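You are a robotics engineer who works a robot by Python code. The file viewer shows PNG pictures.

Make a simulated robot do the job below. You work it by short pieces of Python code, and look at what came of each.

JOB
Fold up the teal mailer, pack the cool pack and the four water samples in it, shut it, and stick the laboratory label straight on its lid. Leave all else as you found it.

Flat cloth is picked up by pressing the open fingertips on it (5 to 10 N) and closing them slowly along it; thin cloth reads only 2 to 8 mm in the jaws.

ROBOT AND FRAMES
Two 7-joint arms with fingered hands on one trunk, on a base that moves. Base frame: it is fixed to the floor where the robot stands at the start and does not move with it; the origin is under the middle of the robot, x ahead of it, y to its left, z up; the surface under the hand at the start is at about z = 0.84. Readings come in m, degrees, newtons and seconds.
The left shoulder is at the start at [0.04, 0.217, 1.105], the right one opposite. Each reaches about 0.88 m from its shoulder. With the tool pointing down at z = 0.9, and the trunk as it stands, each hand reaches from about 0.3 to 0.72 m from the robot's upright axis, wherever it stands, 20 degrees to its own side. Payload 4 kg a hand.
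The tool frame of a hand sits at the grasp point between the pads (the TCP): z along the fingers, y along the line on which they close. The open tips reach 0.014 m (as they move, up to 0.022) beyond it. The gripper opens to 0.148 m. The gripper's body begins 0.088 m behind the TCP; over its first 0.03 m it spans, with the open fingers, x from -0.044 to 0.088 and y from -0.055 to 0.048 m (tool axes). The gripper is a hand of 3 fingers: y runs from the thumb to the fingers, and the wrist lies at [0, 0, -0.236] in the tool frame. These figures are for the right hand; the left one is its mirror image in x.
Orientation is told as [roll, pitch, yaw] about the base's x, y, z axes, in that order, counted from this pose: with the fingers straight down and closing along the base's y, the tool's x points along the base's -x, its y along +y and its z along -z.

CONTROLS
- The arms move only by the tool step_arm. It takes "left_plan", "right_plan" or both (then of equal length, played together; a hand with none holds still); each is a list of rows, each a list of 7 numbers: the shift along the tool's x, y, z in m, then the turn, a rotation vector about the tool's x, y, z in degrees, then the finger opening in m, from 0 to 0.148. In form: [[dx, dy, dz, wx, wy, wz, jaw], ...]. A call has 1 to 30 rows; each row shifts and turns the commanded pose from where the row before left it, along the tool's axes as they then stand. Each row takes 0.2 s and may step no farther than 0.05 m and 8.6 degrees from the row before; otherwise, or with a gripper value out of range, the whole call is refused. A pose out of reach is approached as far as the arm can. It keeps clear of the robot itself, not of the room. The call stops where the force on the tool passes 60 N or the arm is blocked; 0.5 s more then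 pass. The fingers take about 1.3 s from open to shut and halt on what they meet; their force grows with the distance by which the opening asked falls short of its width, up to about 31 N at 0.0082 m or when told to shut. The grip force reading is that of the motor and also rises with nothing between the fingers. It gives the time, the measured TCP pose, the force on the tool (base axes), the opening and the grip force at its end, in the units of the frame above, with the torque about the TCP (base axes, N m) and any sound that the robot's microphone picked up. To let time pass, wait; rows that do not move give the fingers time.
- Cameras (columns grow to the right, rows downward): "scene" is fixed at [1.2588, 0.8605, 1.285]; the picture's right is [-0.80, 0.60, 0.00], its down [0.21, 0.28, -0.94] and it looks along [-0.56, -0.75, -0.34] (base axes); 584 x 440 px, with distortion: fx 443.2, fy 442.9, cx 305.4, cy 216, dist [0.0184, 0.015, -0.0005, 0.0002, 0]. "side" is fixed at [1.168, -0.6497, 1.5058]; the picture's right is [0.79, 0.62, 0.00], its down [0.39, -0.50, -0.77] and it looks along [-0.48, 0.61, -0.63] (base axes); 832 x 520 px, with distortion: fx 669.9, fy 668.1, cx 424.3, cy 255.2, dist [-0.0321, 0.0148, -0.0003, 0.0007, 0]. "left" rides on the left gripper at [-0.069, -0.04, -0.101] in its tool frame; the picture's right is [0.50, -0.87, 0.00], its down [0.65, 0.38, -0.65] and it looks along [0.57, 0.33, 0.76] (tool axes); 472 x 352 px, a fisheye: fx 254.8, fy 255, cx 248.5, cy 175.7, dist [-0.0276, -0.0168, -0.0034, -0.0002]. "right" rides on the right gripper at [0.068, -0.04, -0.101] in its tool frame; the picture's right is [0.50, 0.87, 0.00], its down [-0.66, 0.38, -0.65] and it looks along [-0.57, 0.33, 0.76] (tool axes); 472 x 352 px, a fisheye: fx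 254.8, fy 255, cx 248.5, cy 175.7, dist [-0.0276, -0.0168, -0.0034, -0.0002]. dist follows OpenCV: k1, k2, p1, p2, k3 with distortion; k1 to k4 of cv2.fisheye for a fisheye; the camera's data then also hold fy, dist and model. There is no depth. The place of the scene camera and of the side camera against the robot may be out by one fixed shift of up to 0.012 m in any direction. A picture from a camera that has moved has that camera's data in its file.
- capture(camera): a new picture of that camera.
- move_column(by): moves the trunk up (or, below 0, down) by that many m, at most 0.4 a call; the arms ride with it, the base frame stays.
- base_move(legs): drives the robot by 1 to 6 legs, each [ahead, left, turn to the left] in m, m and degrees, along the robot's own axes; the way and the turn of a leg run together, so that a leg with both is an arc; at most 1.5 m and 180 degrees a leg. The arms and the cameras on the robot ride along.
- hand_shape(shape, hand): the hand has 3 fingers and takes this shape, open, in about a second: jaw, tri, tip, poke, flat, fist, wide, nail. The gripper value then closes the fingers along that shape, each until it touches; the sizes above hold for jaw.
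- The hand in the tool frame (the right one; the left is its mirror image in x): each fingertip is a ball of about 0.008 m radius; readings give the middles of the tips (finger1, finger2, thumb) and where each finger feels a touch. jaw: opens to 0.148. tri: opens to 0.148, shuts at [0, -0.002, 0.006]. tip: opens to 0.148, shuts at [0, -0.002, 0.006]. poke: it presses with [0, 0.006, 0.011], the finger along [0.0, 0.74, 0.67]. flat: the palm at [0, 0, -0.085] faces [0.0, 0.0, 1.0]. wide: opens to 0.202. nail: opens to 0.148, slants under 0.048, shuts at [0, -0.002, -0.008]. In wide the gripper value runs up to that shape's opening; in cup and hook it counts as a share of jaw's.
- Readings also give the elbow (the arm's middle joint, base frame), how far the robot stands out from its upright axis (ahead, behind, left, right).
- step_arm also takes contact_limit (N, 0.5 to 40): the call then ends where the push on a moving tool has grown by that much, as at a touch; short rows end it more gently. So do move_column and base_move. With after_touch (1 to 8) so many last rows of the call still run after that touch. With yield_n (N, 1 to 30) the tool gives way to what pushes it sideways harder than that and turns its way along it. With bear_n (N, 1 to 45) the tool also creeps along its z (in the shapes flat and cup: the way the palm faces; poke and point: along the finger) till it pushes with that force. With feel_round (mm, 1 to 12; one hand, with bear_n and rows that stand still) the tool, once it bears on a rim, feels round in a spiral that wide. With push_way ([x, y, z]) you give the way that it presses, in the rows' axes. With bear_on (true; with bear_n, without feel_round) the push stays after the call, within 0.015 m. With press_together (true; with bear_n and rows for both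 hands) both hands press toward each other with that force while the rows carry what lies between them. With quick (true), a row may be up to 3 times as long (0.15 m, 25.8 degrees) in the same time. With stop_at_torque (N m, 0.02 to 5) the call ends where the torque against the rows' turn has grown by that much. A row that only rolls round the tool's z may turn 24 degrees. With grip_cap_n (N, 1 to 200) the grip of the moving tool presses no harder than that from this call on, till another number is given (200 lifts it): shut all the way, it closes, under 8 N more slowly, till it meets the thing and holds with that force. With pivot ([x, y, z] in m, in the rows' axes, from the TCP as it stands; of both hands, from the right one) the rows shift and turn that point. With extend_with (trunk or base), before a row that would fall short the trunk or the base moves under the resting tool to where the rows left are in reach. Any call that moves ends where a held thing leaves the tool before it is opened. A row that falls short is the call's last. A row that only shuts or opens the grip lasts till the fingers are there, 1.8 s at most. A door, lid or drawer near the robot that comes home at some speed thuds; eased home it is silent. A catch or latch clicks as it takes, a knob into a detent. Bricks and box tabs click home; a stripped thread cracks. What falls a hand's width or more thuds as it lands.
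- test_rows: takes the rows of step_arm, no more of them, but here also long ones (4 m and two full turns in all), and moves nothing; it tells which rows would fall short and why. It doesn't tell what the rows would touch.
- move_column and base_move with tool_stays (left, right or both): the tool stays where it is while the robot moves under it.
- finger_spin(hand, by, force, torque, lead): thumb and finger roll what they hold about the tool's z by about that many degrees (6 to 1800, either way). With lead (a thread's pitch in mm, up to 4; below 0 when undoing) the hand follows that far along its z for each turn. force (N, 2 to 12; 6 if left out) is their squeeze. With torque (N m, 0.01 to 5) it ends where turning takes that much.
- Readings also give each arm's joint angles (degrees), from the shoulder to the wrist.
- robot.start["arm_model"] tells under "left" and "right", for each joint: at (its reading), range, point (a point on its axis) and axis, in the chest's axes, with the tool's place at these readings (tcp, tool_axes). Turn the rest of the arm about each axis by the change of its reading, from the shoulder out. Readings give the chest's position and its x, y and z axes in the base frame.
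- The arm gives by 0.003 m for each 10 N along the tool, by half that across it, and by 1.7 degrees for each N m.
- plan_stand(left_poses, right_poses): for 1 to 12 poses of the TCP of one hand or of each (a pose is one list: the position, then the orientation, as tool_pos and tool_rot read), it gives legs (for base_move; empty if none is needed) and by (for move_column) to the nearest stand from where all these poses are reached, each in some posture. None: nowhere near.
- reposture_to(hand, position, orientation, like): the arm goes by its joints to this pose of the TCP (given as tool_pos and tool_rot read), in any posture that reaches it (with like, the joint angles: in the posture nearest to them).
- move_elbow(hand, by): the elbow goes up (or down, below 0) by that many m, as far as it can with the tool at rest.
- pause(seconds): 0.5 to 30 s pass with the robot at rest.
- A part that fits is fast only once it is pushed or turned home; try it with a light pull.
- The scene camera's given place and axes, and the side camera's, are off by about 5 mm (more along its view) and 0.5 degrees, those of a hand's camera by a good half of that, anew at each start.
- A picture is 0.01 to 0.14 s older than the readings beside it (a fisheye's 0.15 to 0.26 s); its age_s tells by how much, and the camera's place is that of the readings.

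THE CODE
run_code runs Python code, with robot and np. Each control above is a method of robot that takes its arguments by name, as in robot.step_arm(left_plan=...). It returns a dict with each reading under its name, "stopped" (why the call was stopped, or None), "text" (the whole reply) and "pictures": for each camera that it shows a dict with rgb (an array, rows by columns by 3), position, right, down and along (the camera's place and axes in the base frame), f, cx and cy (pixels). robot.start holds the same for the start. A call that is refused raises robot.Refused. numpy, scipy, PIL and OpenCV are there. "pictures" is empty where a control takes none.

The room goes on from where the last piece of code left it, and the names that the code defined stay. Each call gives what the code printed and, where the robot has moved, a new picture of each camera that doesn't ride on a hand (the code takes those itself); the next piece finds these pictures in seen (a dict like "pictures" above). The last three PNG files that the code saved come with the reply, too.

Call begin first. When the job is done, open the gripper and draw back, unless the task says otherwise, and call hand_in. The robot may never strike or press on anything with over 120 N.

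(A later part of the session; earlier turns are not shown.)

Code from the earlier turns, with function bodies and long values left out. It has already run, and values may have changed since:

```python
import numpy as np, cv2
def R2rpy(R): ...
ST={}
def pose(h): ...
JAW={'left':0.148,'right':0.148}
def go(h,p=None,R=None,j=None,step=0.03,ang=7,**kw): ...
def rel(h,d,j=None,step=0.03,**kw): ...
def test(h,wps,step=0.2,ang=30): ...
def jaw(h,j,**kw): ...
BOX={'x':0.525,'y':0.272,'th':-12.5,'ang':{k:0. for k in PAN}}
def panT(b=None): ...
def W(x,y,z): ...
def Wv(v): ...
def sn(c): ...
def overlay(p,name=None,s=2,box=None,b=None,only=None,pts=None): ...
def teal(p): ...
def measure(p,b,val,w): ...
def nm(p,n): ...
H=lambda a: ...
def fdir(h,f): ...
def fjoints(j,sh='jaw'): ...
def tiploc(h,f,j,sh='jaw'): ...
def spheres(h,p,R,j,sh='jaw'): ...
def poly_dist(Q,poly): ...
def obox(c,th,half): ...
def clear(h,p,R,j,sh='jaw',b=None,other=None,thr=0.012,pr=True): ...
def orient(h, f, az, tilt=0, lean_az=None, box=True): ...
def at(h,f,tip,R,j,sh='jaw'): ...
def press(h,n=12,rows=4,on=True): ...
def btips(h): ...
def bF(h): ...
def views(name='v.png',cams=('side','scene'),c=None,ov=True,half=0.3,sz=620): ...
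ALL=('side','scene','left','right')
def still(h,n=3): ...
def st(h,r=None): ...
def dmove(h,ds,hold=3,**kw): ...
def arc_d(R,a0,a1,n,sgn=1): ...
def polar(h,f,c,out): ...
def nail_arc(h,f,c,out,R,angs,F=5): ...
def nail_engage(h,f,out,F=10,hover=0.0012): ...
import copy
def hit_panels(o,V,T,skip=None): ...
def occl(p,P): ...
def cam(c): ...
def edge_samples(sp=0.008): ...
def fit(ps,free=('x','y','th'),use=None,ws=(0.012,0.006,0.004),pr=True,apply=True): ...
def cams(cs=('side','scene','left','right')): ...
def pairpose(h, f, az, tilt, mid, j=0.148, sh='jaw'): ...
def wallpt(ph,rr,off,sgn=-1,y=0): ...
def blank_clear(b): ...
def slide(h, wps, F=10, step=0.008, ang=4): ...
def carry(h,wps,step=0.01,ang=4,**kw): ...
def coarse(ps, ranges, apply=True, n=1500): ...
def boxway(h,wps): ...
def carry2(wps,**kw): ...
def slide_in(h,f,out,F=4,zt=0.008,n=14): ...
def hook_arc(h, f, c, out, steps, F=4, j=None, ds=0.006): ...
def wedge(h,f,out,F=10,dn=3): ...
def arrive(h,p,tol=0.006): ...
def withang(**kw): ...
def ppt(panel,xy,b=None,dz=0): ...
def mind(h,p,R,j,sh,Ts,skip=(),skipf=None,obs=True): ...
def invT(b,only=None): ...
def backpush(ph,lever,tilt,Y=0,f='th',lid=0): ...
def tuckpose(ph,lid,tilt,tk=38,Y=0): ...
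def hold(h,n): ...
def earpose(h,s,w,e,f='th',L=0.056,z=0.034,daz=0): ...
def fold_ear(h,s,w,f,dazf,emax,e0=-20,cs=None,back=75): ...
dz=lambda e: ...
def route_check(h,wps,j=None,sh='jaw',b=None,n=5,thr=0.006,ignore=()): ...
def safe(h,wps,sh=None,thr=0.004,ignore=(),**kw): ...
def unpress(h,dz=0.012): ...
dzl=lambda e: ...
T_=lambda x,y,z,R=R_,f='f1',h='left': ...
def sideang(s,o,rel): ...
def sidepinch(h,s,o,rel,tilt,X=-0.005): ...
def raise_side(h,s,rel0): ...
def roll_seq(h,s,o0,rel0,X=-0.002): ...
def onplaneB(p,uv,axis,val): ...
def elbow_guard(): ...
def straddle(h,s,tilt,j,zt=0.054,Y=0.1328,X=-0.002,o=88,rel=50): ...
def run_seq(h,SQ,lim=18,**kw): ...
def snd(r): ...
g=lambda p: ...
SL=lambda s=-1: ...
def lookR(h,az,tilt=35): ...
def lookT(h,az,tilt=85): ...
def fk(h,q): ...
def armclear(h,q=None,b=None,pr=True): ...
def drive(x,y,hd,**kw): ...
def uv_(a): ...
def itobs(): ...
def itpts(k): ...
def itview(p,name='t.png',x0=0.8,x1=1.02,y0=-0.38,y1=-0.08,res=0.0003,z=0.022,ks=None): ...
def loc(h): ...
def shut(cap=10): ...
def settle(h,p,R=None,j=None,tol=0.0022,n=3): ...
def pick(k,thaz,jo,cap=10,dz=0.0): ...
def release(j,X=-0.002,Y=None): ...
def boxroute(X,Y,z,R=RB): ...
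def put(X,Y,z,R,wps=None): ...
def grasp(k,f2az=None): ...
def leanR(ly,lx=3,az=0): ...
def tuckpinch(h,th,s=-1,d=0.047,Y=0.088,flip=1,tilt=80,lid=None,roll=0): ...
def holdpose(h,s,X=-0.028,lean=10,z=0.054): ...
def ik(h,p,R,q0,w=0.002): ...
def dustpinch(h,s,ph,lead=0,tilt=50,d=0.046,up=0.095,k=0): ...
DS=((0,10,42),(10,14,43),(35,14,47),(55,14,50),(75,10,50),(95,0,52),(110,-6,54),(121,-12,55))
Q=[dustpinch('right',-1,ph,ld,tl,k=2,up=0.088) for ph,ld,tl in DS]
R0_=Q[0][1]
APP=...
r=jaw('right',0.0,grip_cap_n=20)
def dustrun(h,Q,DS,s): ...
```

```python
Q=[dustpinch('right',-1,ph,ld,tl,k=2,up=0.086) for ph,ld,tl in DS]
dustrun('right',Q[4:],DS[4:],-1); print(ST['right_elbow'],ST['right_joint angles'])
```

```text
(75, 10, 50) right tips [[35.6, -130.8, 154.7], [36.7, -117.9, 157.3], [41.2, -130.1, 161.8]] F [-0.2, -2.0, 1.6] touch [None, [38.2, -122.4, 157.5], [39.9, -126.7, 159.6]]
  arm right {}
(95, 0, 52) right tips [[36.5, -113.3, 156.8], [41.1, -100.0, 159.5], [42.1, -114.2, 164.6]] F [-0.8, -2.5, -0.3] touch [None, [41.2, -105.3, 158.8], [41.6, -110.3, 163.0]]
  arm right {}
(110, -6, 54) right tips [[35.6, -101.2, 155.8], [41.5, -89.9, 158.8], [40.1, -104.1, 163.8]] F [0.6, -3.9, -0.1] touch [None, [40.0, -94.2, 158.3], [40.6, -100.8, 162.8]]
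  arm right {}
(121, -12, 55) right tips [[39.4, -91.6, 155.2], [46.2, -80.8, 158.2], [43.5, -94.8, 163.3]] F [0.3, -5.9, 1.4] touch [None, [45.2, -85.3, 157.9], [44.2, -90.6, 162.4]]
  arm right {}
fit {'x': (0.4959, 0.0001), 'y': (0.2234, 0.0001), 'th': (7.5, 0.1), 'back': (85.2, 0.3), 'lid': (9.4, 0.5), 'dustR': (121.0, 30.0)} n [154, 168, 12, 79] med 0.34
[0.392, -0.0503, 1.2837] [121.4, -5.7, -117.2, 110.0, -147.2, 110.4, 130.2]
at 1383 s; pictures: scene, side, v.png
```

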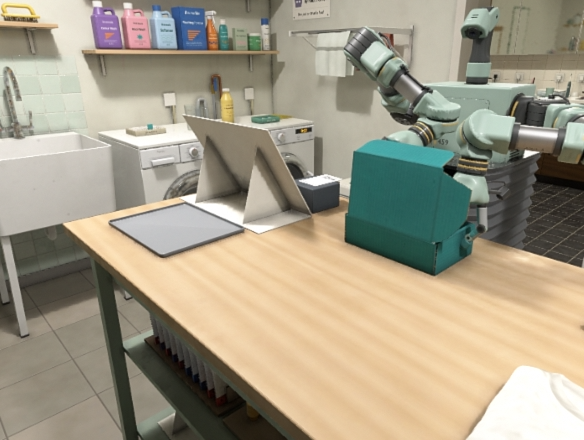

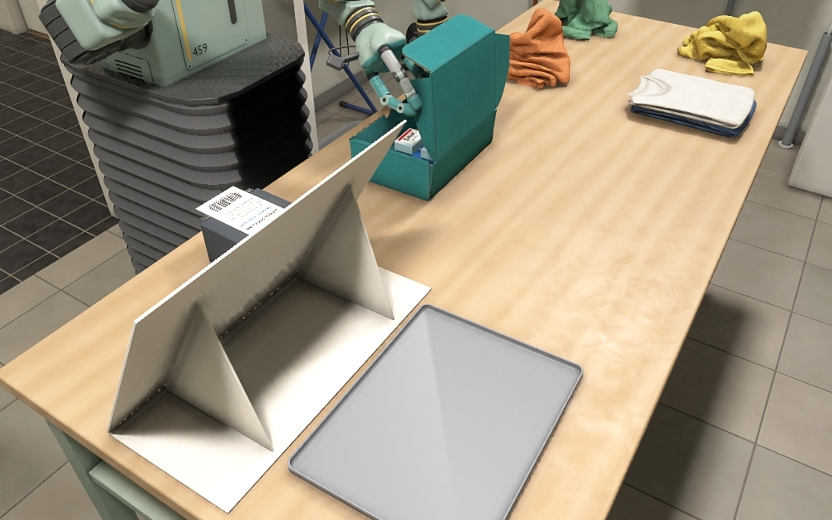

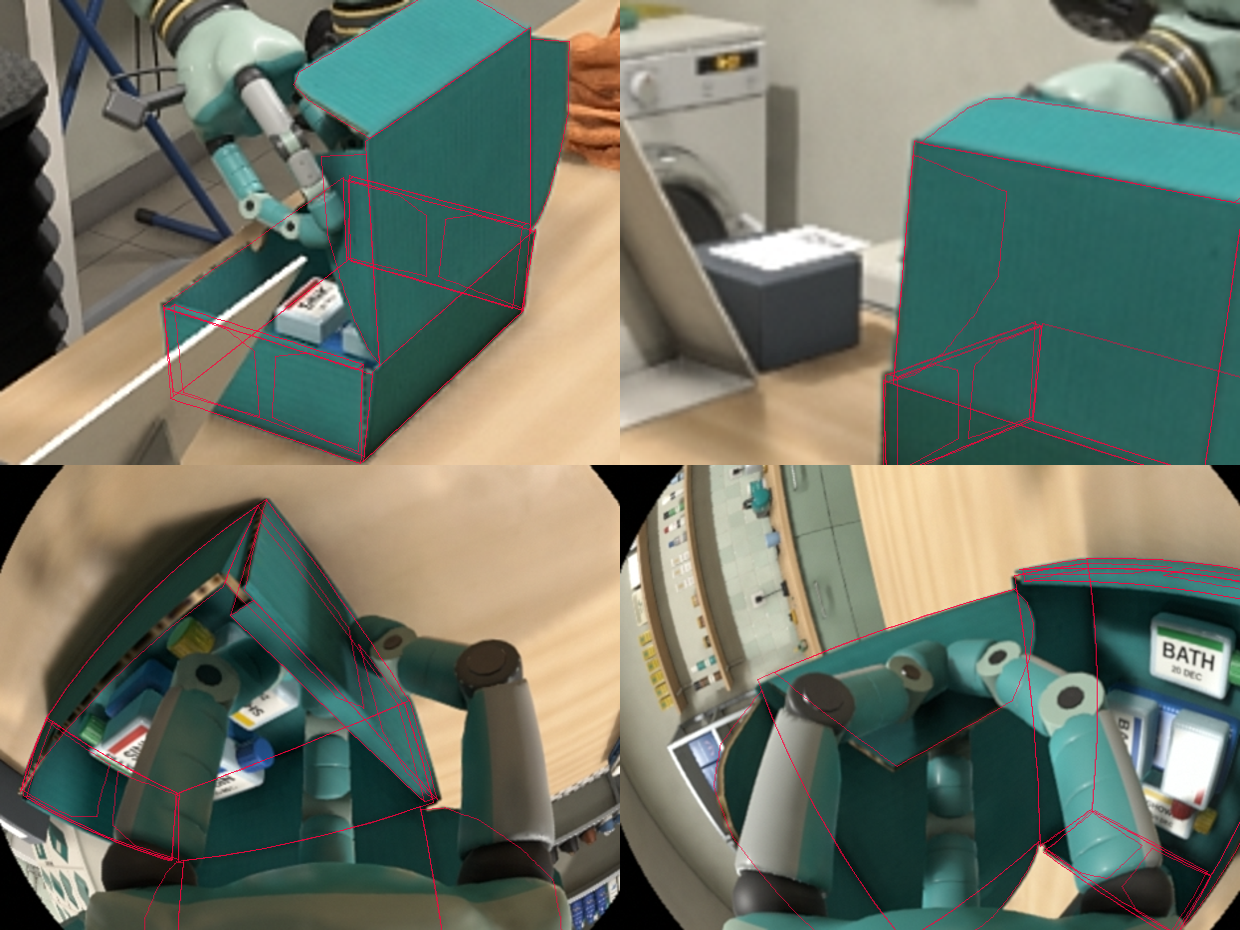

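```python
import inspect
print(JAW, ST['right_shape'] if 'right_shape' in ST else None)
for ds in ((110,-6,54),(100,-2,53),(92,0,52)):
    p,R,b=dustpinch('right',-1,*ds,k=2,up=0.086)
    r=go('right',p,R,step=0.004,ang=3,verbose=False); print(ds,end=' '); st('right',r)
BOX['ang']['dustR']=92
views('v.png',ALL,c=W(0.04,-0.12,0.16),half=0.2)
```

```text
{'left': 0.0, 'right': 0.0} jaw
(110, -6, 54) right tips [[37.2, -97.9, 154.6], [43.0, -86.5, 157.6], [41.7, -100.7, 162.5]] F [-0.2, -1.8, -0.6] touch [None, [42.4, -91.3, 158.3], [41.5, -97.3, 160.6]]
(100, -2, 53) right tips [[34.6, -108.3, 155.8], [39.3, -96.4, 158.5], [39.5, -110.6, 163.7]] F [0.9, -1.2, -0.4] touch [None, [38.2, -100.9, 158.7], None]
(92, 0, 52) right tips [[35.4, -115.8, 155.9], [38.8, -102.1, 158.5], [40.5, -116.2, 163.4]] F [0.4, -0.8, 0.3] touch [None, [38.5, -106.8, 159.1], None]
at 1387 s; pictures: scene, side, v.png
```

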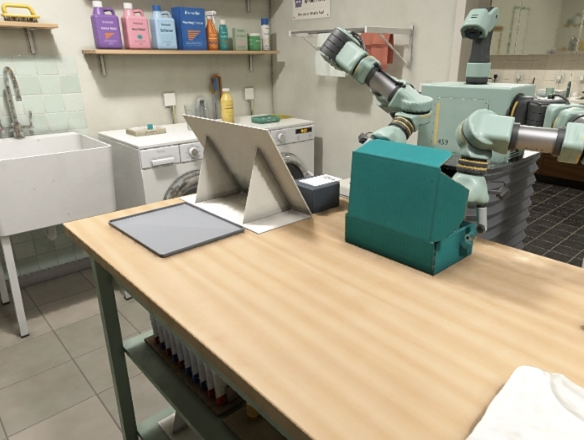

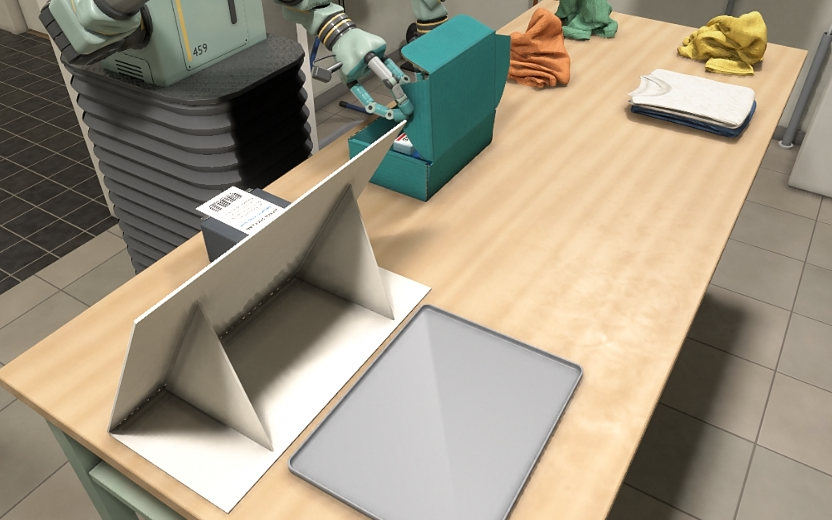

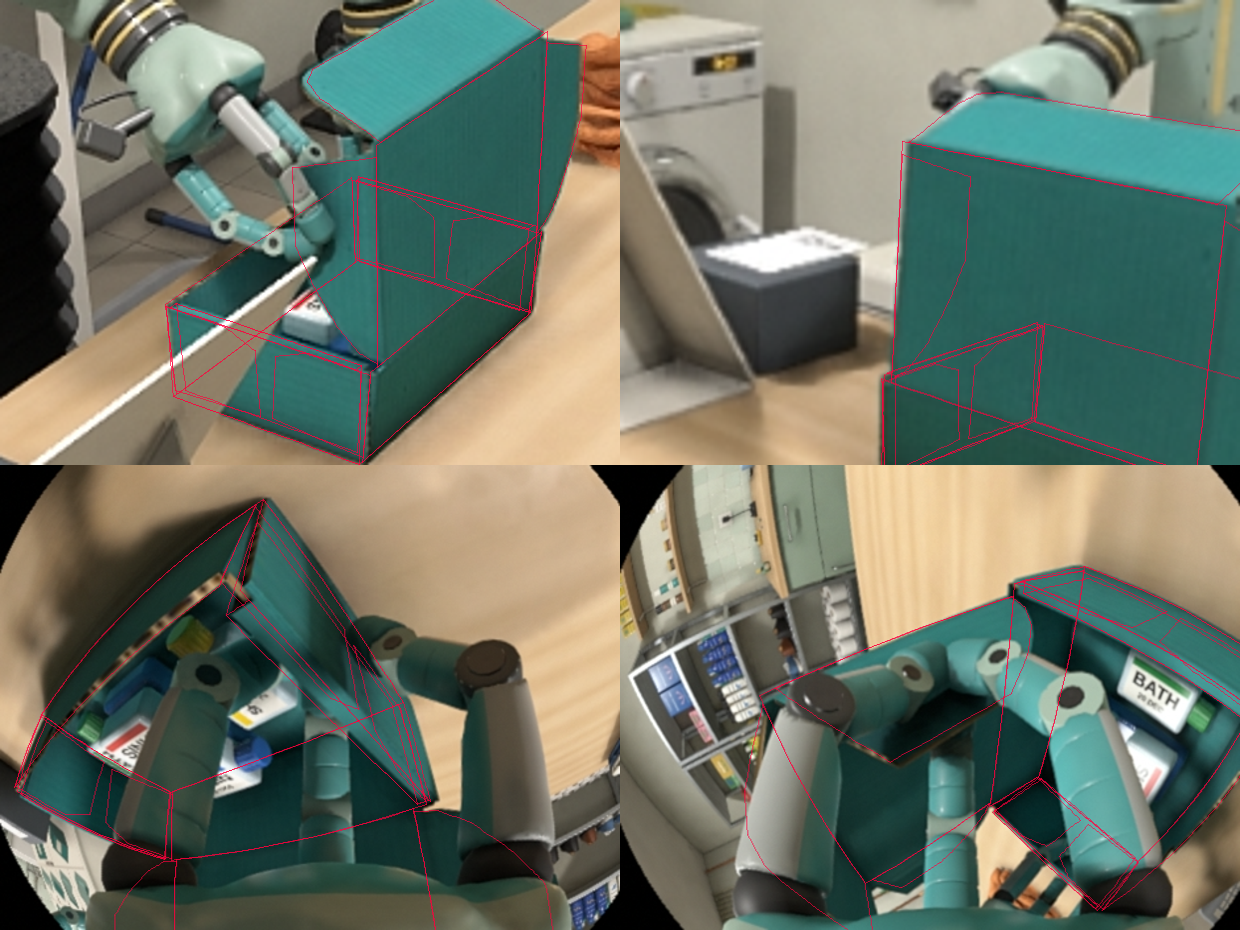

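```python
r=jaw('right',0.035); st('right',r)
p,R=pose('right')
for d in (0.0,0.02,0.04,0.06,0.08):
    print(d,end=' '); clear('right',p-R[:,2]*d,R,0.035)
r=go('right',p-R[:,2]*0.07,R,step=0.008,verbose=False); st('right',r)
b1=fit(cams(),('x','y','th','back','lid','dustR','tuck'),apply=True)
views('v.png',ALL,c=W(0.04,-0.12,0.16),half=0.2)
```

```text
left_touch [None, None, [0.0, -0.0123, 0.0044]]
right pos [0.5392, 0.1126, 1.0022] rot [-49.3, -23.7, 75.2] F [-0.2, -0.2, 0.2] w 0.0342 g 0.1
right tips [[25.5, -123.6, 142.8], [40.2, -86.3, 158.9], [51.8, -125.0, 177.4]] F [-0.2, -0.2, 0.2] touch None
0.0   clear dustR:4(thd)
0.02   clear dustR:4(thd)
0.04   clear dustR:5(thd)
0.06   clear 
0.08   clear 
right tips [[-31.0, -123.0, 182.1], [-16.9, -84.9, 199.9], [-5.3, -123.6, 218.4]] F [-0.2, -0.5, 0.0] touch None
fit {'x': (0.4951, 0.0001), 'y': (0.2213, 0.0001), 'th': (6.6, 0.1), 'back': (85.5, 0.3), 'lid': (7.6, 0.5), 'dustR': (-281.1, 1.2), 'tuck': (68.5, 0.5)} n [161, 179, 16, 148] med 0.3
at 1390 s; pictures: scene, side, v.png
```

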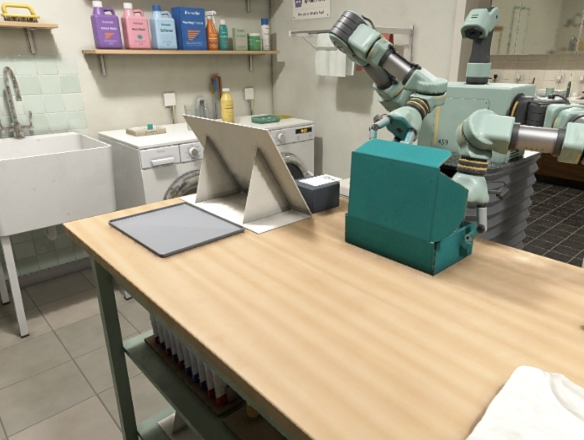

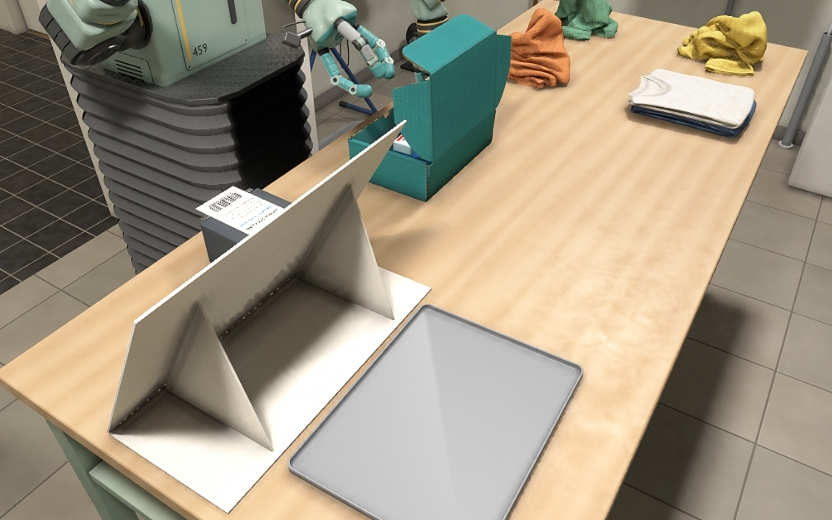

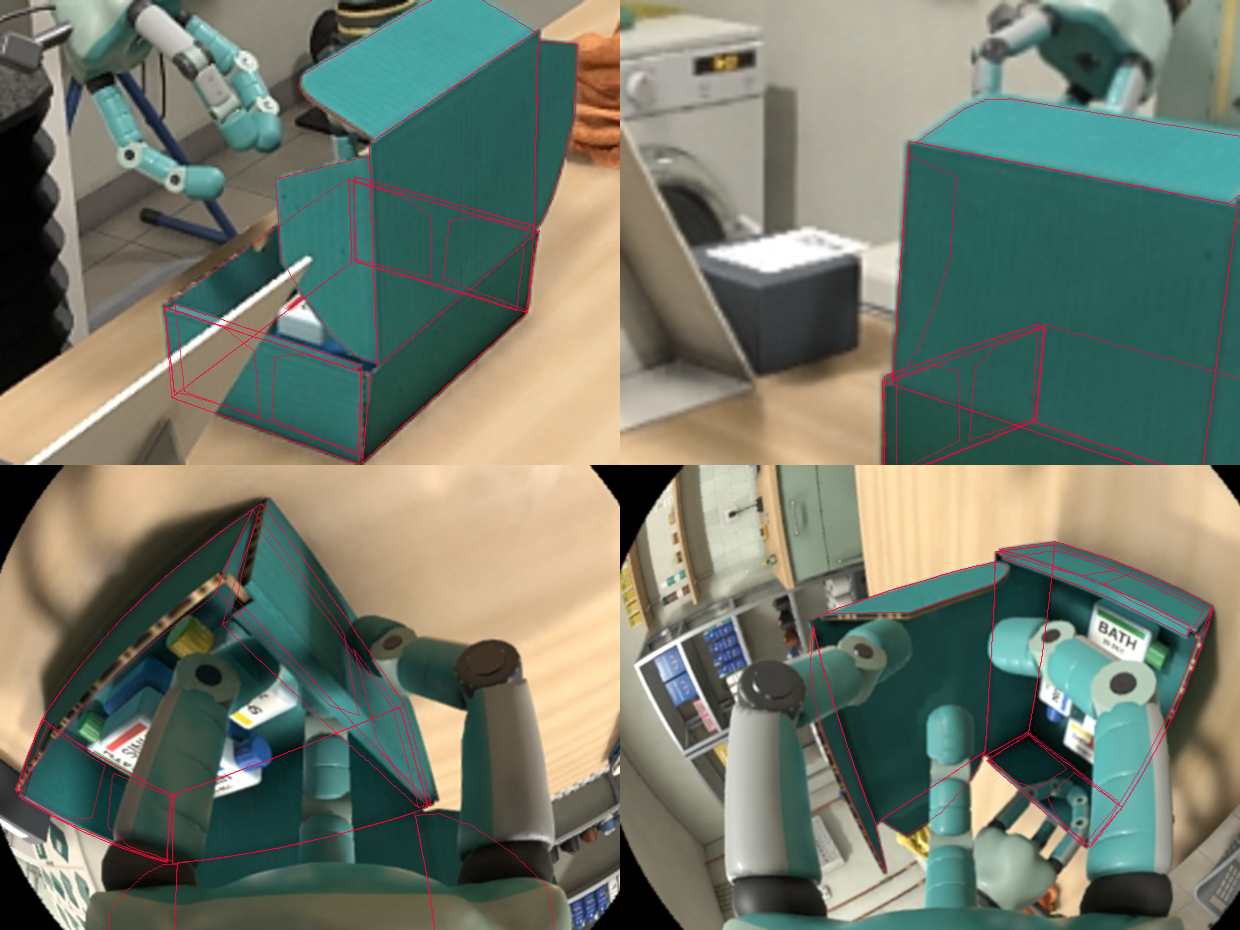

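```python
BOX['ang']['dustR']=78.9
print(BOX)
for ds in ((79,5,50),(95,0,52),(110,-6,54),(121,-12,55),(128,-16,56),(135,-22,57),(135,-28,60),(135,-22,65),(140,-28,60)):
    for d in (0.046,0.052):
        p,R,b=dustpinch('right',-1,*ds,d=d,k=2,up=0.086)
        print(ds,d,np.round(p,3),np.round(R2rpy(R)),end=' '); clear('right',p,R,0.002,b=b,thr=0.015)
    test('right',[(p,R)])
```

```text
{'x': np.float64(0.49507913102434387), 'y': np.float64(0.22125488248718764), 'th': np.float64(6.594445999944478), 'ang': {'base': 0.0, 'front': np.float64(87.23212339377056), 'back': np.float64(85.50950983124139), 'lid': np.float64(7.622390675594003), 'tuck': np.float64(68.5105462133307), 'feL': 90, 'beL': 90, 'sideL': 90, 'spL': 90, 'inL': 90, 'dustL': 0.0, 'feR': np.float64(89.99997414494591), 'beR': 90, 'sideR': 90, 'spR': 90, 'inR': 90, 'dustR': 78.9}}
(79, 5, 50) 0.046 [0.54  0.103 1.   ] [-49. -23.  84.]   clear dustR:-6(f2d)
(79, 5, 50) 0.052 [0.535 0.101 0.999] [-49. -23.  84.]   clear dustR:-6(f2d)
right test: every row is in reach
right fingertips at the last pose, as now bent (base frame): [[0.529, 0.088, 0.978], [0.534, 0.128, 0.996], [0.556, 0.093, 1.014]]
(95, 0, 52) 0.046 [0.538 0.116 1.   ] [-51. -24.  73.]   clear dustR:-6(f2d)
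(95, 0, 52) 0.052 [0.532 0.116 0.999] [-51. -24.  73.]   clear dustR:-6(f2d)
right test: every row is in reach
right fingertips at the last pose, as now bent (base frame): [[0.524, 0.104, 0.978], [0.536, 0.143, 0.996], [0.55, 0.104, 1.014]]
(110, -6, 54) 0.046 [0.539 0.129 1.   ] [-53. -26.  65.]   clear dustR:-6(f2d)
(110, -6, 54) 0.052 [0.533 0.13  0.999] [-53. -26.  65.]   clear dustR:-6(f2d)
right test: every row is in reach
right fingertips at the last pose, as now bent (base frame): [[0.524, 0.12, 0.977], [0.541, 0.156, 0.996], [0.548, 0.116, 1.015]]
(121, -12, 55) 0.046 [0.541 0.138 1.   ] [-54. -26.  60.]   clear dustR:-6(thd)
(121, -12, 55) 0.052 [0.536 0.14  0.999] [-54. -26.  60.]   clear dustR:-6(thd)
right test: every row is in reach
right fingertips at the last pose, as now bent (base frame): [[0.527, 0.131, 0.977], [0.546, 0.165, 0.997], [0.55, 0.124, 1.015]]
(128, -16, 56) 0.046 [0.544 0.143 1.   ] [-55. -26.  58.]   clear dustR:-6(thd) other:40(wrist/wrist)
(128, -16, 56) 0.052 [0.539 0.146 1.   ] [-55. -26.  58.]   clear dustR:-6(thd) other:40(wrist/wrist)
right test: every row is in reach
right fingertips at the last pose, as now bent (base frame): [[0.529, 0.137, 0.977], [0.55, 0.17, 0.997], [0.551, 0.13, 1.016]]
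(135, -22, 57) 0.046 [0.547 0.148 1.   ] [-56. -27.  57.]   clear dustR:-7(thd) other:31(wrist/wrist)
(135, -22, 57) 0.052 [0.542 0.151 1.   ] [-56. -27.  57.]   clear dustR:-7(thd) other:31(wrist/wrist)
right test: every row is in reach
right fingertips at the last pose, as now bent (base frame): [[0.533, 0.142, 0.977], [0.554, 0.175, 0.997], [0.554, 0.135, 1.016]]
(135, -28, 60) 0.046 [0.547 0.147 1.   ] [-59. -27.  65.]   clear dustR:-7(thd)
(135, -28, 60) 0.052 [0.542 0.151 0.999] [-59. -27.  65.]   clear dustR:-7(thd)
right test: every row is in reach
right fingertips at the last pose, as now bent (base frame): [[0.535, 0.141, 0.977], [0.552, 0.176, 0.997], [0.555, 0.136, 1.017]]
(135, -22, 65) 0.046 [0.547 0.148 0.999] [-65. -29.  61.]   clear dustR:-7(thd) other:39(wrist/wrist)
(135, -22, 65) 0.052 [0.542 0.151 0.999] [-65. -29.  61.]   clear dustR:-7(thd) other:39(wrist/wrist)
right test: every row is in reach
right fingertips at the last pose, as now bent (base frame): [[0.536, 0.142, 0.976], [0.554, 0.175, 0.997], [0.552, 0.135, 1.018]]
(140, -28, 60) 0.046 [0.549 0.151 1.   ] [-59. -28.  60.]   clear dustR:-7(thd) other:33(wrist/wrist)
(140, -28, 60) 0.052 [0.545 0.155 1.   ] [-59. -28.  60.]   clear dustR:-7(thd) other:32(wrist/wrist)
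right test: every row is in reach
right fingertips at the last pose, as now bent (base frame): [[0.537, 0.145, 0.977], [0.557, 0.179, 0.997], [0.557, 0.139, 1.017]]
at 1390 s; pictures: scene, side
```

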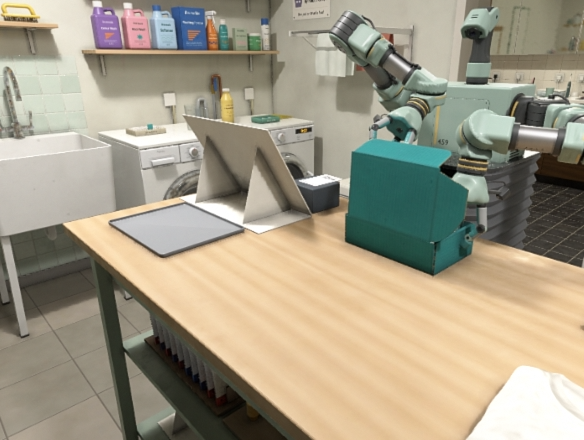

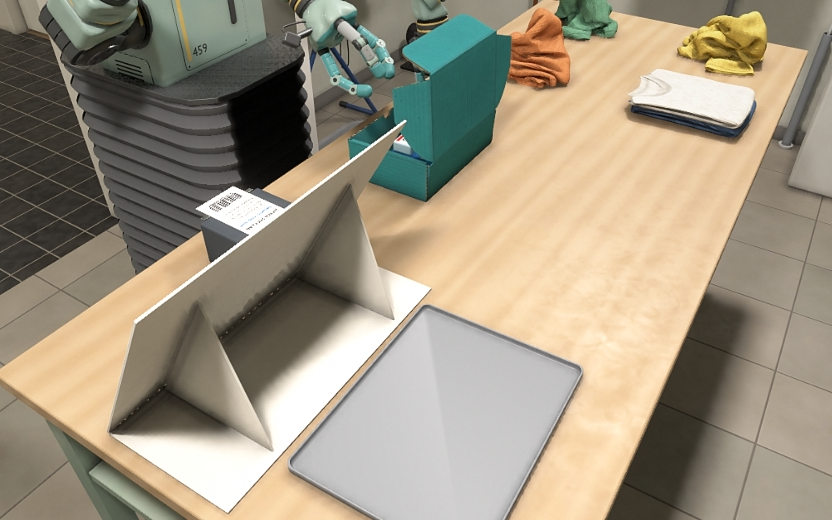

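```python
p,R,b=dustpinch('right',-1,82,5,50,k=2,up=0.086,d=0.047)
go('right',p-R[:,2]*0.06,R,0.04,verbose=False)
r=go('right',p,R,step=0.008,verbose=False,contact_limit=4); st('right',r); print(settle('right',p,R))
r=jaw('right',0.0,grip_cap_n=20); st('right',r)
DS2=((95,0,52),(110,-6,54),(121,-12,55),(128,-18,57),(135,-25,59))
Q=[dustpinch('right',-1,*ds,k=2,up=0.086,d=0.047) for ds in DS2]
for (p,R,b),ds in zip(Q,DS2):
    r=go('right',p,R,step=0.004,ang=3,verbose=False); print(ds,end=' '); st('right',r); armclear('right')
    if r['stopped'] and 'left the tool' not in r['stopped'] or np.linalg.norm(ST['right_contact_force'])>15: print('halt'); break
BOX['ang']['dustR']=135
b1=fit(cams(),('x','y','th','back','lid','dustR'),apply=False)
views('v.png',ALL,c=W(0.04,-0.12,0.16),half=0.2)
```

```text
right tips [[21.9, -134.2, 135.8], [34.2, -91.6, 154.8], [50.7, -132.1, 173.5]] F [0.7, 0.6, -0.3] touch None
[-0.3 -0.6 -1.3]
   left_touch [None, None, [0.0004, -0.0123, 0.0042]]
   right_touch [None, [-0.0051, 0.002, 0.0063], None]
right pos [0.5388, 0.1057, 1.0011] rot [-49.1, -23.7, 80.4] F [0.5, -0.1, -0.2] w 0.0 g 20.0
right tips [[31.8, -124.2, 152.1], [34.9, -108.1, 157.3], [39.5, -123.1, 163.9]] F [0.5, -0.2, -0.2] touch [None, [35.4, -114.1, 158.6], None]
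(95, 0, 52) right tips [[28.4, -112.7, 151.5], [33.4, -99.3, 155.4], [34.8, -113.3, 159.8]] F [-0.5, -1.4, 1.5] touch [None, [33.5, -103.8, 155.2], [33.9, -109.2, 158.1]]
  arm right {}
(110, -6, 54) right tips [[31.8, -101.2, 153.7], [38.9, -88.7, 157.8], [37.8, -102.8, 162.2]] F [0.0, -3.4, 0.3] touch [None, [37.1, -92.9, 158.1], [37.0, -99.1, 160.4]]
  arm right {}
(121, -12, 55) right tips [[35.5, -91.5, 151.2], [43.6, -79.8, 155.6], [41.1, -93.7, 159.8]] F [0.4, -5.2, 1.4] touch [None, [41.5, -83.9, 155.7], [42.0, -89.9, 158.7]]
  arm right {}
(128, -18, 57) right tips [[38.0, -85.8, 152.8], [46.9, -74.9, 159.0], [43.2, -87.9, 161.7]] F [-0.5, -5.0, -0.2] touch [None, [44.2, -79.1, 158.4], [45.5, -85.7, 160.6]]
  arm right {}
(135, -25, 59) right tips [[42.8, -80.7, 153.6], [51.5, -69.7, 159.9], [47.8, -82.8, 162.6]] F [0.1, -6.0, -0.2] touch [None, [48.6, -73.6, 159.8], None]
  arm right {}
fit {'x': (0.5, 0.0001), 'y': (0.2265, 0.0001), 'th': (9.3, 0.1), 'back': (84.9, 0.3), 'lid': (10.7, 0.5), 'dustR': (135.0, 30.0)} n [154, 158, 22, 85] med 0.48
at 1401 s; pictures: scene, side, v.png
```

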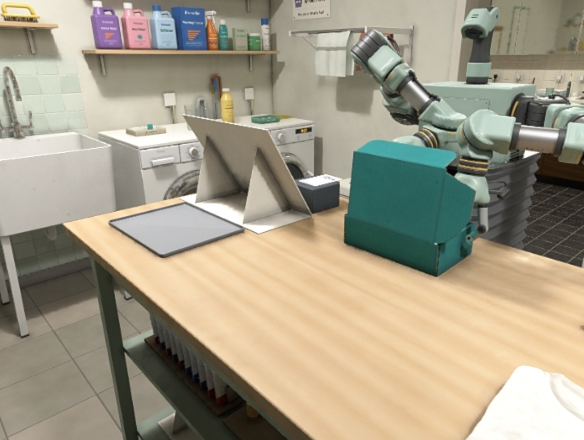

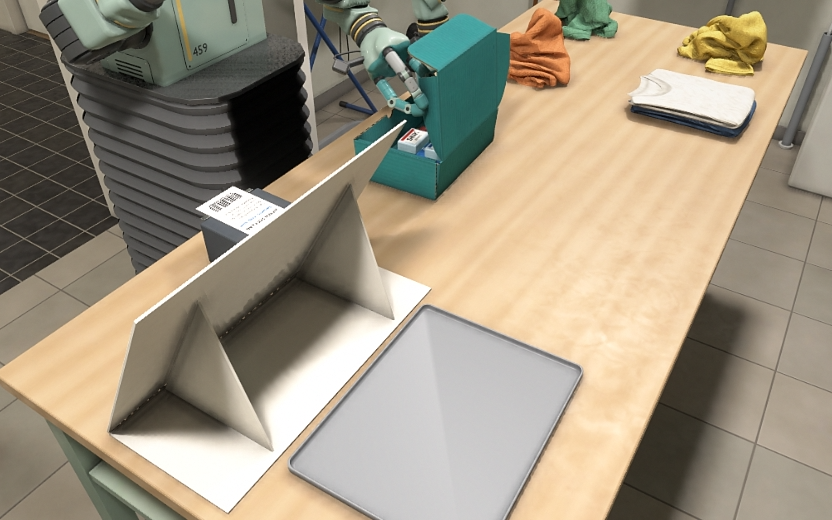

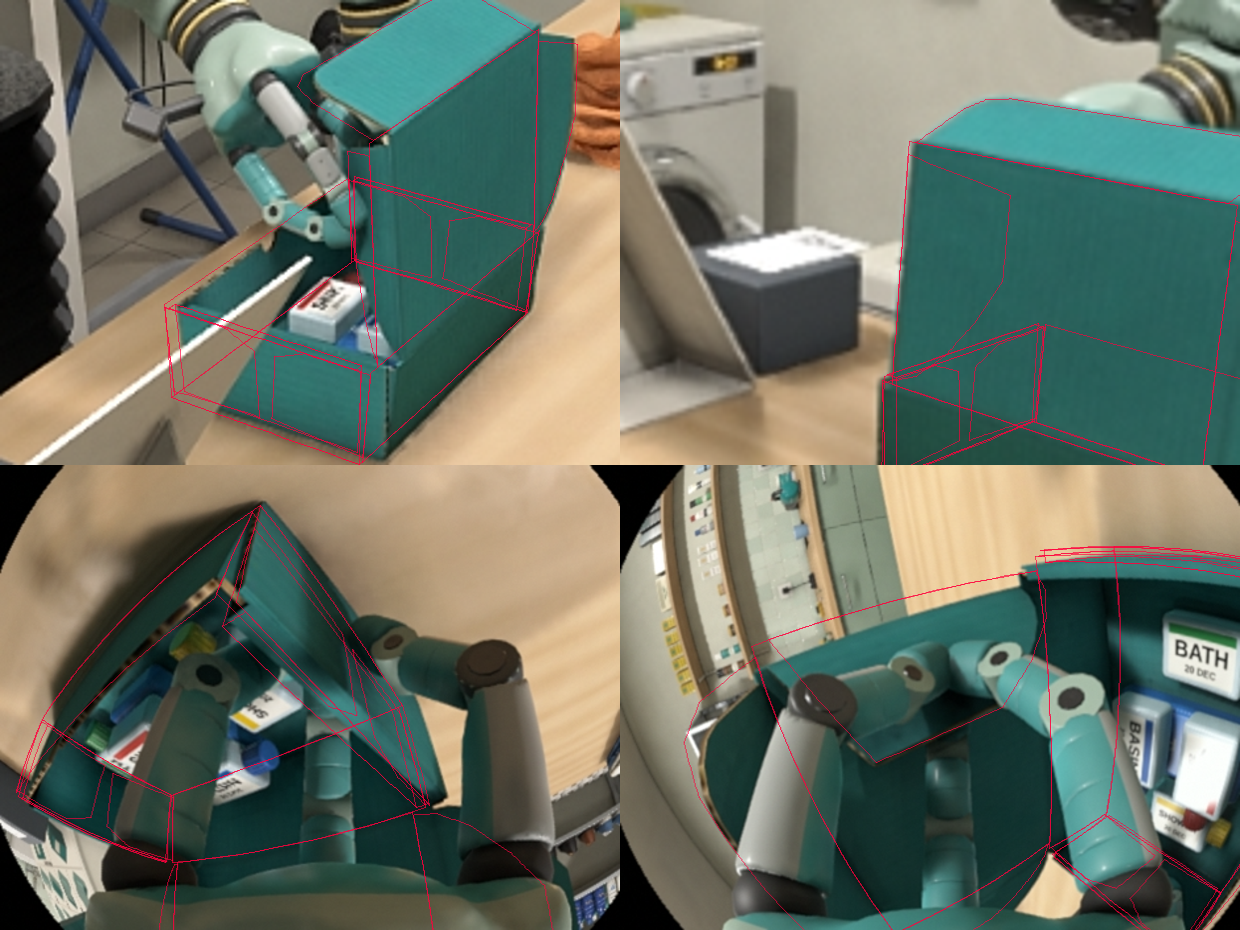

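```python
def dustang(h,s,b):
    p,R=pose(h); T=panT(b)['lid']; q=np.linalg.inv(T)@np.r_[p,1]
    return np.degrees(np.arctan2(q[2],s*q[1]-0.1115)), q[:3]
print(dustang('right',-1,b1), dustang('right',-1,BOX))
print(ppt('lid',[0.152+0.086,-0.1115],b1), pose('right')[0])
print(ST['left_contact_force'], ST['right_contact_force'])
```

```text
(np.float64(122.57984266909222), array([ 0.2438, -0.0836,  0.0437])) (np.float64(132.3632084108328), array([ 0.2412, -0.0773,  0.0375]))
[0.5943 0.129  0.9989] [0.5463 0.1494 1.0004]
[-1.9, 4.5, 12.4] [0.8, -5.9, -0.2]
at 1401 s; pictures: none, as the robot has not moved
```

```python
BOX.update(b1); BOX['ang']['dustR']=123
p,R,b=dustpinch('right',-1,133,-24,59,k=2,up=0.090,d=0.054)
print(np.round(p-pose('right')[0],4)); clear('right',p,R,0.002,b=b,thr=0.015)
p[2]=pose('right')[0][2]
r=go('right',p,R,step=0.003,ang=2,verbose=False); st('right',r)
b1=fit(cams(),('x','y','th','back','lid'),apply=False); print(dustang('right',-1,b1))
```

```text
[-0.0019  0.0082  0.0007]
  clear dustR:-7(thd)
right tips [[33.4, -82.6, 153.9], [41.7, -71.6, 160.6], [38.0, -84.6, 163.1]] F [0.2, -9.7, 2.2] touch [None, [39.2, -74.8, 160.1], [42.2, -83.2, 161.7]]
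fit {'x': (0.5019, 0.0002), 'y': (0.2284, 0.0002), 'th': (10.4, 0.1), 'back': (84.5, 0.3), 'lid': (17.0, 0.6)} n [116, 119, 18, 58] med 0.4
(np.float64(128.0459167603591), array([ 0.2491, -0.0813,  0.0386]))
at 1402 s; pictures: scene, side
```

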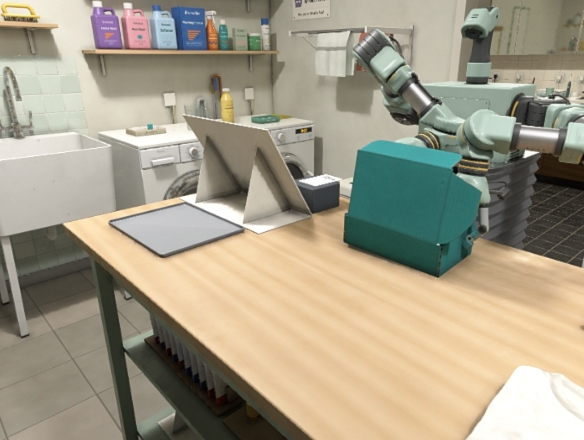

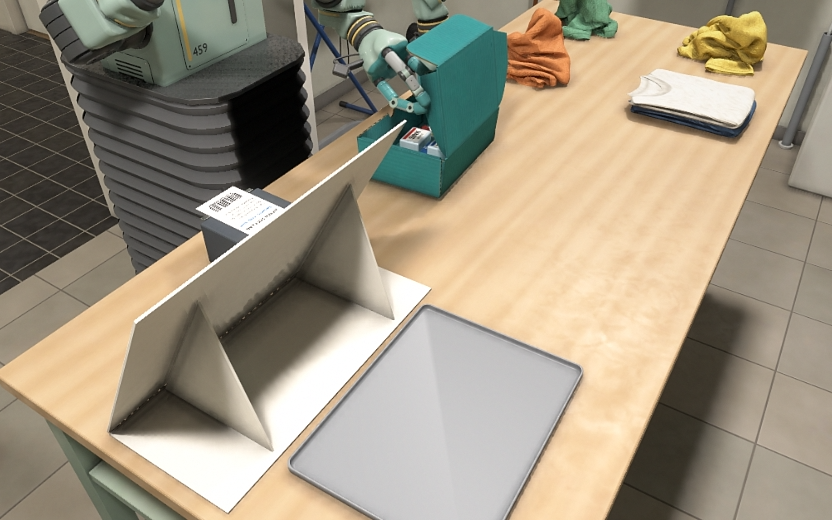

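```python
BOX.update(b1); BOX['ang']['lid']=10; BOX['th']=9.8; BOX['x']=0.501; BOX['y']=0.227
for ds in ((115,-12,55),(103,-4,53),(93,0,52)):
    p,R,b=dustpinch('right',-1,*ds,k=2,up=0.090,d=0.048)
    r=go('right',p,R,step=0.004,ang=3,verbose=False); print(ds,end=' '); st('right',r)
r=jaw('right',0.035); 
p,R=pose('right')
r=go('right',p-R[:,2]*0.07,R,step=0.008,verbose=False); st('right',r)
BOX['ang']['dustR']=87
b1=fit(cams(),('x','y','th','back','lid','dustR','tuck'),apply=True)
views('v.png',ALL,c=W(0.04,-0.12,0.16),half=0.2)
```

```text
(115, -12, 55) right tips [[31.9, -93.6, 154.3], [39.2, -81.5, 160.3], [37.5, -94.9, 163.1]] F [1.6, -5.4, -0.2] touch [None, [36.3, -85.3, 158.8], None]
(103, -4, 53) right tips [[29.3, -102.8, 155.8], [36.2, -90.1, 161.3], [34.7, -104.7, 164.5]] F [1.4, -2.4, 0.3] touch [None, [34.4, -95.6, 160.2], None]
(93, 0, 52) right tips [[29.6, -113.1, 155.8], [33.6, -101.5, 160.0], [35.4, -114.3, 164.4]] F [0.9, -1.1, 0.5] touch [None, [34.5, -104.8, 160.3], None]
   left_touch [None, None, [-0.0001, -0.0136, 0.0045]]
right pos [0.547, 0.1223, 1.0019] rot [-52.5, -24.6, 79.0] F [0.5, 0.2, -0.8] w 0.0364 g 0.0
right tips [[-40.0, -119.0, 178.7], [-25.6, -81.6, 197.7], [-15.5, -121.2, 217.0]] F [0.3, 0.0, 0.5] touch None
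fit {'x': (0.5005, 0.0001), 'y': (0.2243, 0.0001), 'th': (9.3, 0.1), 'back': (85.5, 0.3), 'lid': (6.9, 0.5), 'dustR': (91.9, 1.2), 'tuck': (68.8, 0.4)} n [166, 165, 31, 144] med 0.32
at 1409 s; pictures: scene, side, v.png
```

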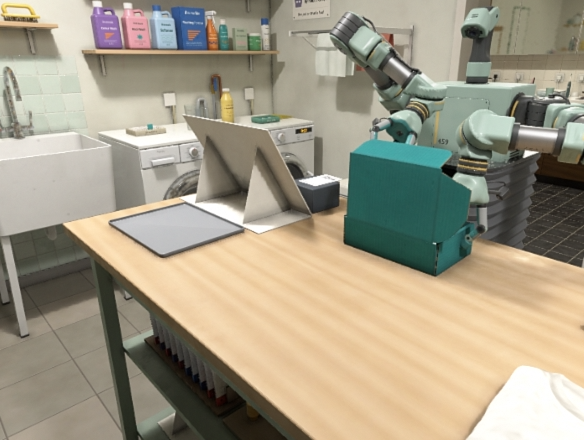

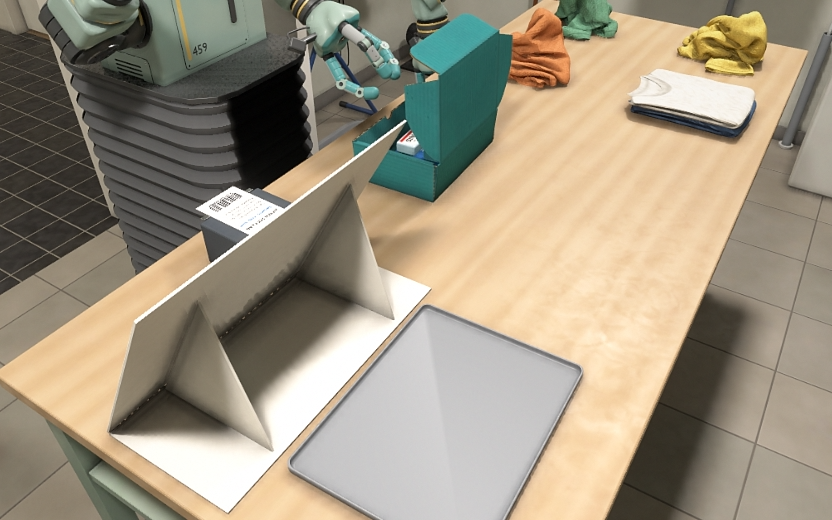

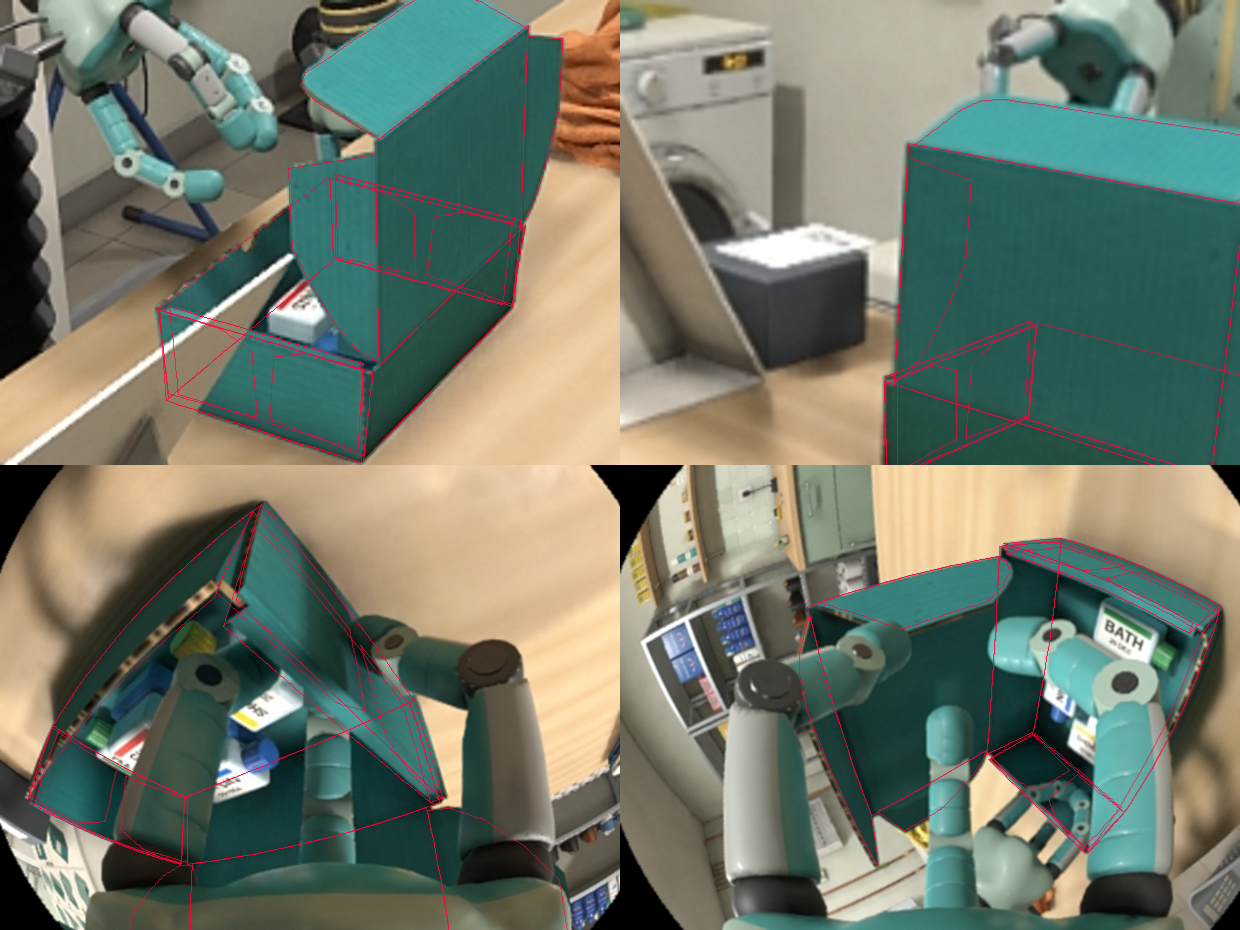

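```python
for X,lean in ((-0.028,10),(-0.035,15),(-0.04,20),(-0.035,25)):
    p,R=holdpose('right',-1,X=X,lean=lean); print(X,lean,np.round(p,3),np.round(R2rpy(R)),end=' ')
    clear('right',p,R,0.006,thr=0.02); clear('right',p,R,0.045,thr=0.02); clear('right',p-R[:,2]*0.05,R,0.045,thr=0.02)
print(pose('right')[0],R2rpy(pose('right')[1]),ST['right_joints'] if 'right_joints' in ST else [k for k in ST])
print(R2rpy(pose('left')[1]))
DSL=((0,10,42),(10,14,43),(35,14,47),(55,14,50),(75,10,50),(95,0,52),(110,-6,54),(121,-12,55),(128,-20,57))
for k in (-2,2,0):
  print('k',k)
  for ds in DSL:
    p,R,b=dustpinch('left',1,*ds,k=k,up=0.088)
    res=ik('left',p,R,ST['left_joints']) if 'left_joints' in ST else None
    print(ds,np.round(p,3),np.round(R2rpy(R)),res,end=' '); clear('left',p,R,0.002,b=b,thr=0.015)
```

```text
-0.028 10 [0.491 0.108 0.893] [  0. -10.   9.]   clear front:3(f1p) feR:-8(thd) beR:16(f2m) sideR:-9(thd) spR:5(f2m) inR:-5(thd) dustR:13(palm)
  clear front:-5(f1m) feR:11(f1d) beR:13(f2d) sideR:10(thd) spR:12(f2m) inR:8(f2d) dustR:13(palm)
  clear front:18(f1d) feR:20(f1d) spR:15(f1d) inR:15(f1d) dustR:15(f2p)
-0.035 15 [0.484 0.107 0.893] [  0. -15.   9.]   clear front:-6(f1p) feR:-8(thd) sideR:-9(thd) spR:4(f2m) inR:-5(thd)
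  clear front:-11(f1m) feR:11(f1d) beR:17(f2d) sideR:10(thd) spR:12(f2m) inR:8(f1d)
  clear front:9(f1d) feR:18(f1d) sideR:19(f1d) spR:13(f1d) inR:13(f1d)
-0.04 20 [0.479 0.106 0.893] [  0. -20.   9.]   clear front:-10(f1m) feR:-8(thd) sideR:-9(thd) spR:3(f2m) inR:-5(thd)
  clear front:-10(f1m) feR:11(f1d) sideR:10(thd) spR:12(f2d) inR:8(f1d)
  clear front:2(f1d) feR:16(f1d) sideR:17(f1d) spR:12(f1d) inR:12(f1d)
-0.035 25 [0.484 0.107 0.893] [  0. -25.   9.]   clear front:-11(f1p) feR:-8(thd) sideR:-9(thd) spR:3(f2m) inR:-5(thd)
  clear front:-8(f1m) feR:11(f1d) beR:18(f2d) sideR:10(thd) spR:11(f2d) inR:8(f1d)
  clear front:-0(f1d) feR:14(f1d) sideR:16(f1d) spR:10(f1d) inR:10(f1d)
[0.4874 0.1156 1.0406] [-52.6 -24.7  79.1] ['stopped', 'clock', 'left_tool_pos', 'left_tool_rot', 'left_contact_force', 'left_moment', 'left_gripper_width', 'left_gripper_force', 'left_shape', 'left_fingertips', 'left_joint angles', 'left_elbow', 'right_tool_pos', 'right_tool_rot', 'right_contact_force', 'right_moment', 'right_gripper_width', 'right_gripper_force', 'right_shape', 'right_fingertips', 'right_joint angles', 'right_elbow', 'trunk travel left (down, up)', 'robot x, y, heading', 'stands out', 'chest position', 'chest axes', 'arm_model', "right joints allow a turn about the tool's z of", "left joints allow a turn about the tool's z of", 'left hand out of reach, approached as far as the arm can', 'left_mean force', 'right_mean force', 'stops so far', 'stopped in leg 2', 'left_touch', 'stopped in row 9 (left hand)', 'stopped in row 8 (left hand)', 'stopped in row 10 (left hand)', 'left_still pressing with', 'right_touch', 'stopped in row 9 (right hand)', 'stopped in row 8 (right hand)', 'stopped in row 6 (right hand)', 'right_still pressing with', 'stopped in row 4 (left hand)', 'stopped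 in row 6 (left hand)', 'right hand out of reach, approached as far as the arm can', 'stopped in row 7 (left hand)', 'stopped in row 5 (right hand)', 'heard', 'stopped in row 5 (left hand)', 'stopped in row 14 (left hand)', 'stopped in row 15 (left hand)']
[  -0.2   10.5 -174.6]
k -2
(0, 10, 42) [0.556 0.397 1.005] [-39.  18.  42.] None   clear dustL:-6(f2d)
(10, 14, 43) [0.547 0.395 1.005] [-41.  18.  56.] None   clear dustL:-6(f2d)
(35, 14, 47) [0.529 0.384 1.004] [-45.  21.  79.] None   clear dustL:-6(f2d)
(55, 14, 50) [0.518 0.37  1.003] [-48.  22.  98.] None   clear dustL:-6(f2d)
(75, 10, 50) [0.513 0.354 1.003] [-48.  23. 114.] None   clear dustL:-6(f2d)
(95, 0, 52) [0.514 0.337 1.002] [-50.  24. 123.] None   clear dustL:-6(f2d)
(110, -6, 54) [0.518 0.325 1.002] [-52.  25. 131.] None   clear dustL:-6(f2d)
(121, -12, 55) [0.523 0.317 1.002] [-53.  26. 136.] None   clear dustL:-6(thd) other:27(wrist/palm)
(128, -20, 57) [0.527 0.313 1.002] [-55.  26. 134.] None   clear dustL:-7(thd) other:23(wrist/palm)
k 2
(0, 10, 42) [0.556 0.397 1.005] [ 37.  22. 176.] None   clear dustL:-6(f1d)
(10, 14, 43) [0.547 0.395 1.005] [  39.   22. -170.] None   clear dustL:-6(f1d)
(35, 14, 47) [0.529 0.384 1.004] [  44.   24. -143.] None   clear dustL:-6(f1d)
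(55, 14, 50) [0.518 0.37  1.003] [  48.   24. -121.] None   clear dustL:-6(f1d)
(75, 10, 50) [0.513 0.354 1.003] [  48.   24. -105.] None   clear dustL:-6(f1d)
(95, 0, 52) [0.514 0.337 1.002] [ 50.  24. -94.] None   clear dustL:-6(f1d)
(110, -6, 54) [0.518 0.325 1.002] [ 53.  24. -84.] None   clear dustL:-6(f1d)
(121, -12, 55) [0.523 0.317 1.002] [ 54.  24. -79.] None   clear dustL:-6(f2d) other:27(wrist/palm)
(128, -20, 57) [0.527 0.313 1.002] [ 56.  25. -79.] None   clear dustL:-7(f2d) other:23(wrist/palm)
k 0
(0, 10, 42) [0.556 0.397 1.005] [  3. -42. -73.] None   clear dustL:-6(thd)
(10, 14, 43) [0.547 0.395 1.005] [  3. -44. -59.] None   clear dustL:-6(thd)
(35, 14, 47) [0.529 0.384 1.004] [  2. -49. -33.] None   clear dustL:-6(thd)
(55, 14, 50) [0.518 0.37  1.003] [  1. -52. -13.] None   clear dustL:-6(thd)
(75, 10, 50) [0.513 0.354 1.003] [  0. -52.   4.] None   clear dustL:-6(thd)
(95, 0, 52) [0.514 0.337 1.002] [ -0. -54.  15.] None   clear dustL:-6(thd)
(110, -6, 54) [0.518 0.325 1.002] [ -1. -56.  24.] None   clear dustL:-6(thd)
(121, -12, 55) [0.523 0.317 1.002] [ -1. -57.  29.] None   clear dustL:-6(f1d) other:27(wrist/palm)
(128, -20, 57) [0.527 0.313 1.002] [ -1. -59.  28.] None   clear tuck:15(cam) dustL:-7(f1d) other:23(wrist/palm)
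at 1409 s; pictures: none, as the robot has not moved
```

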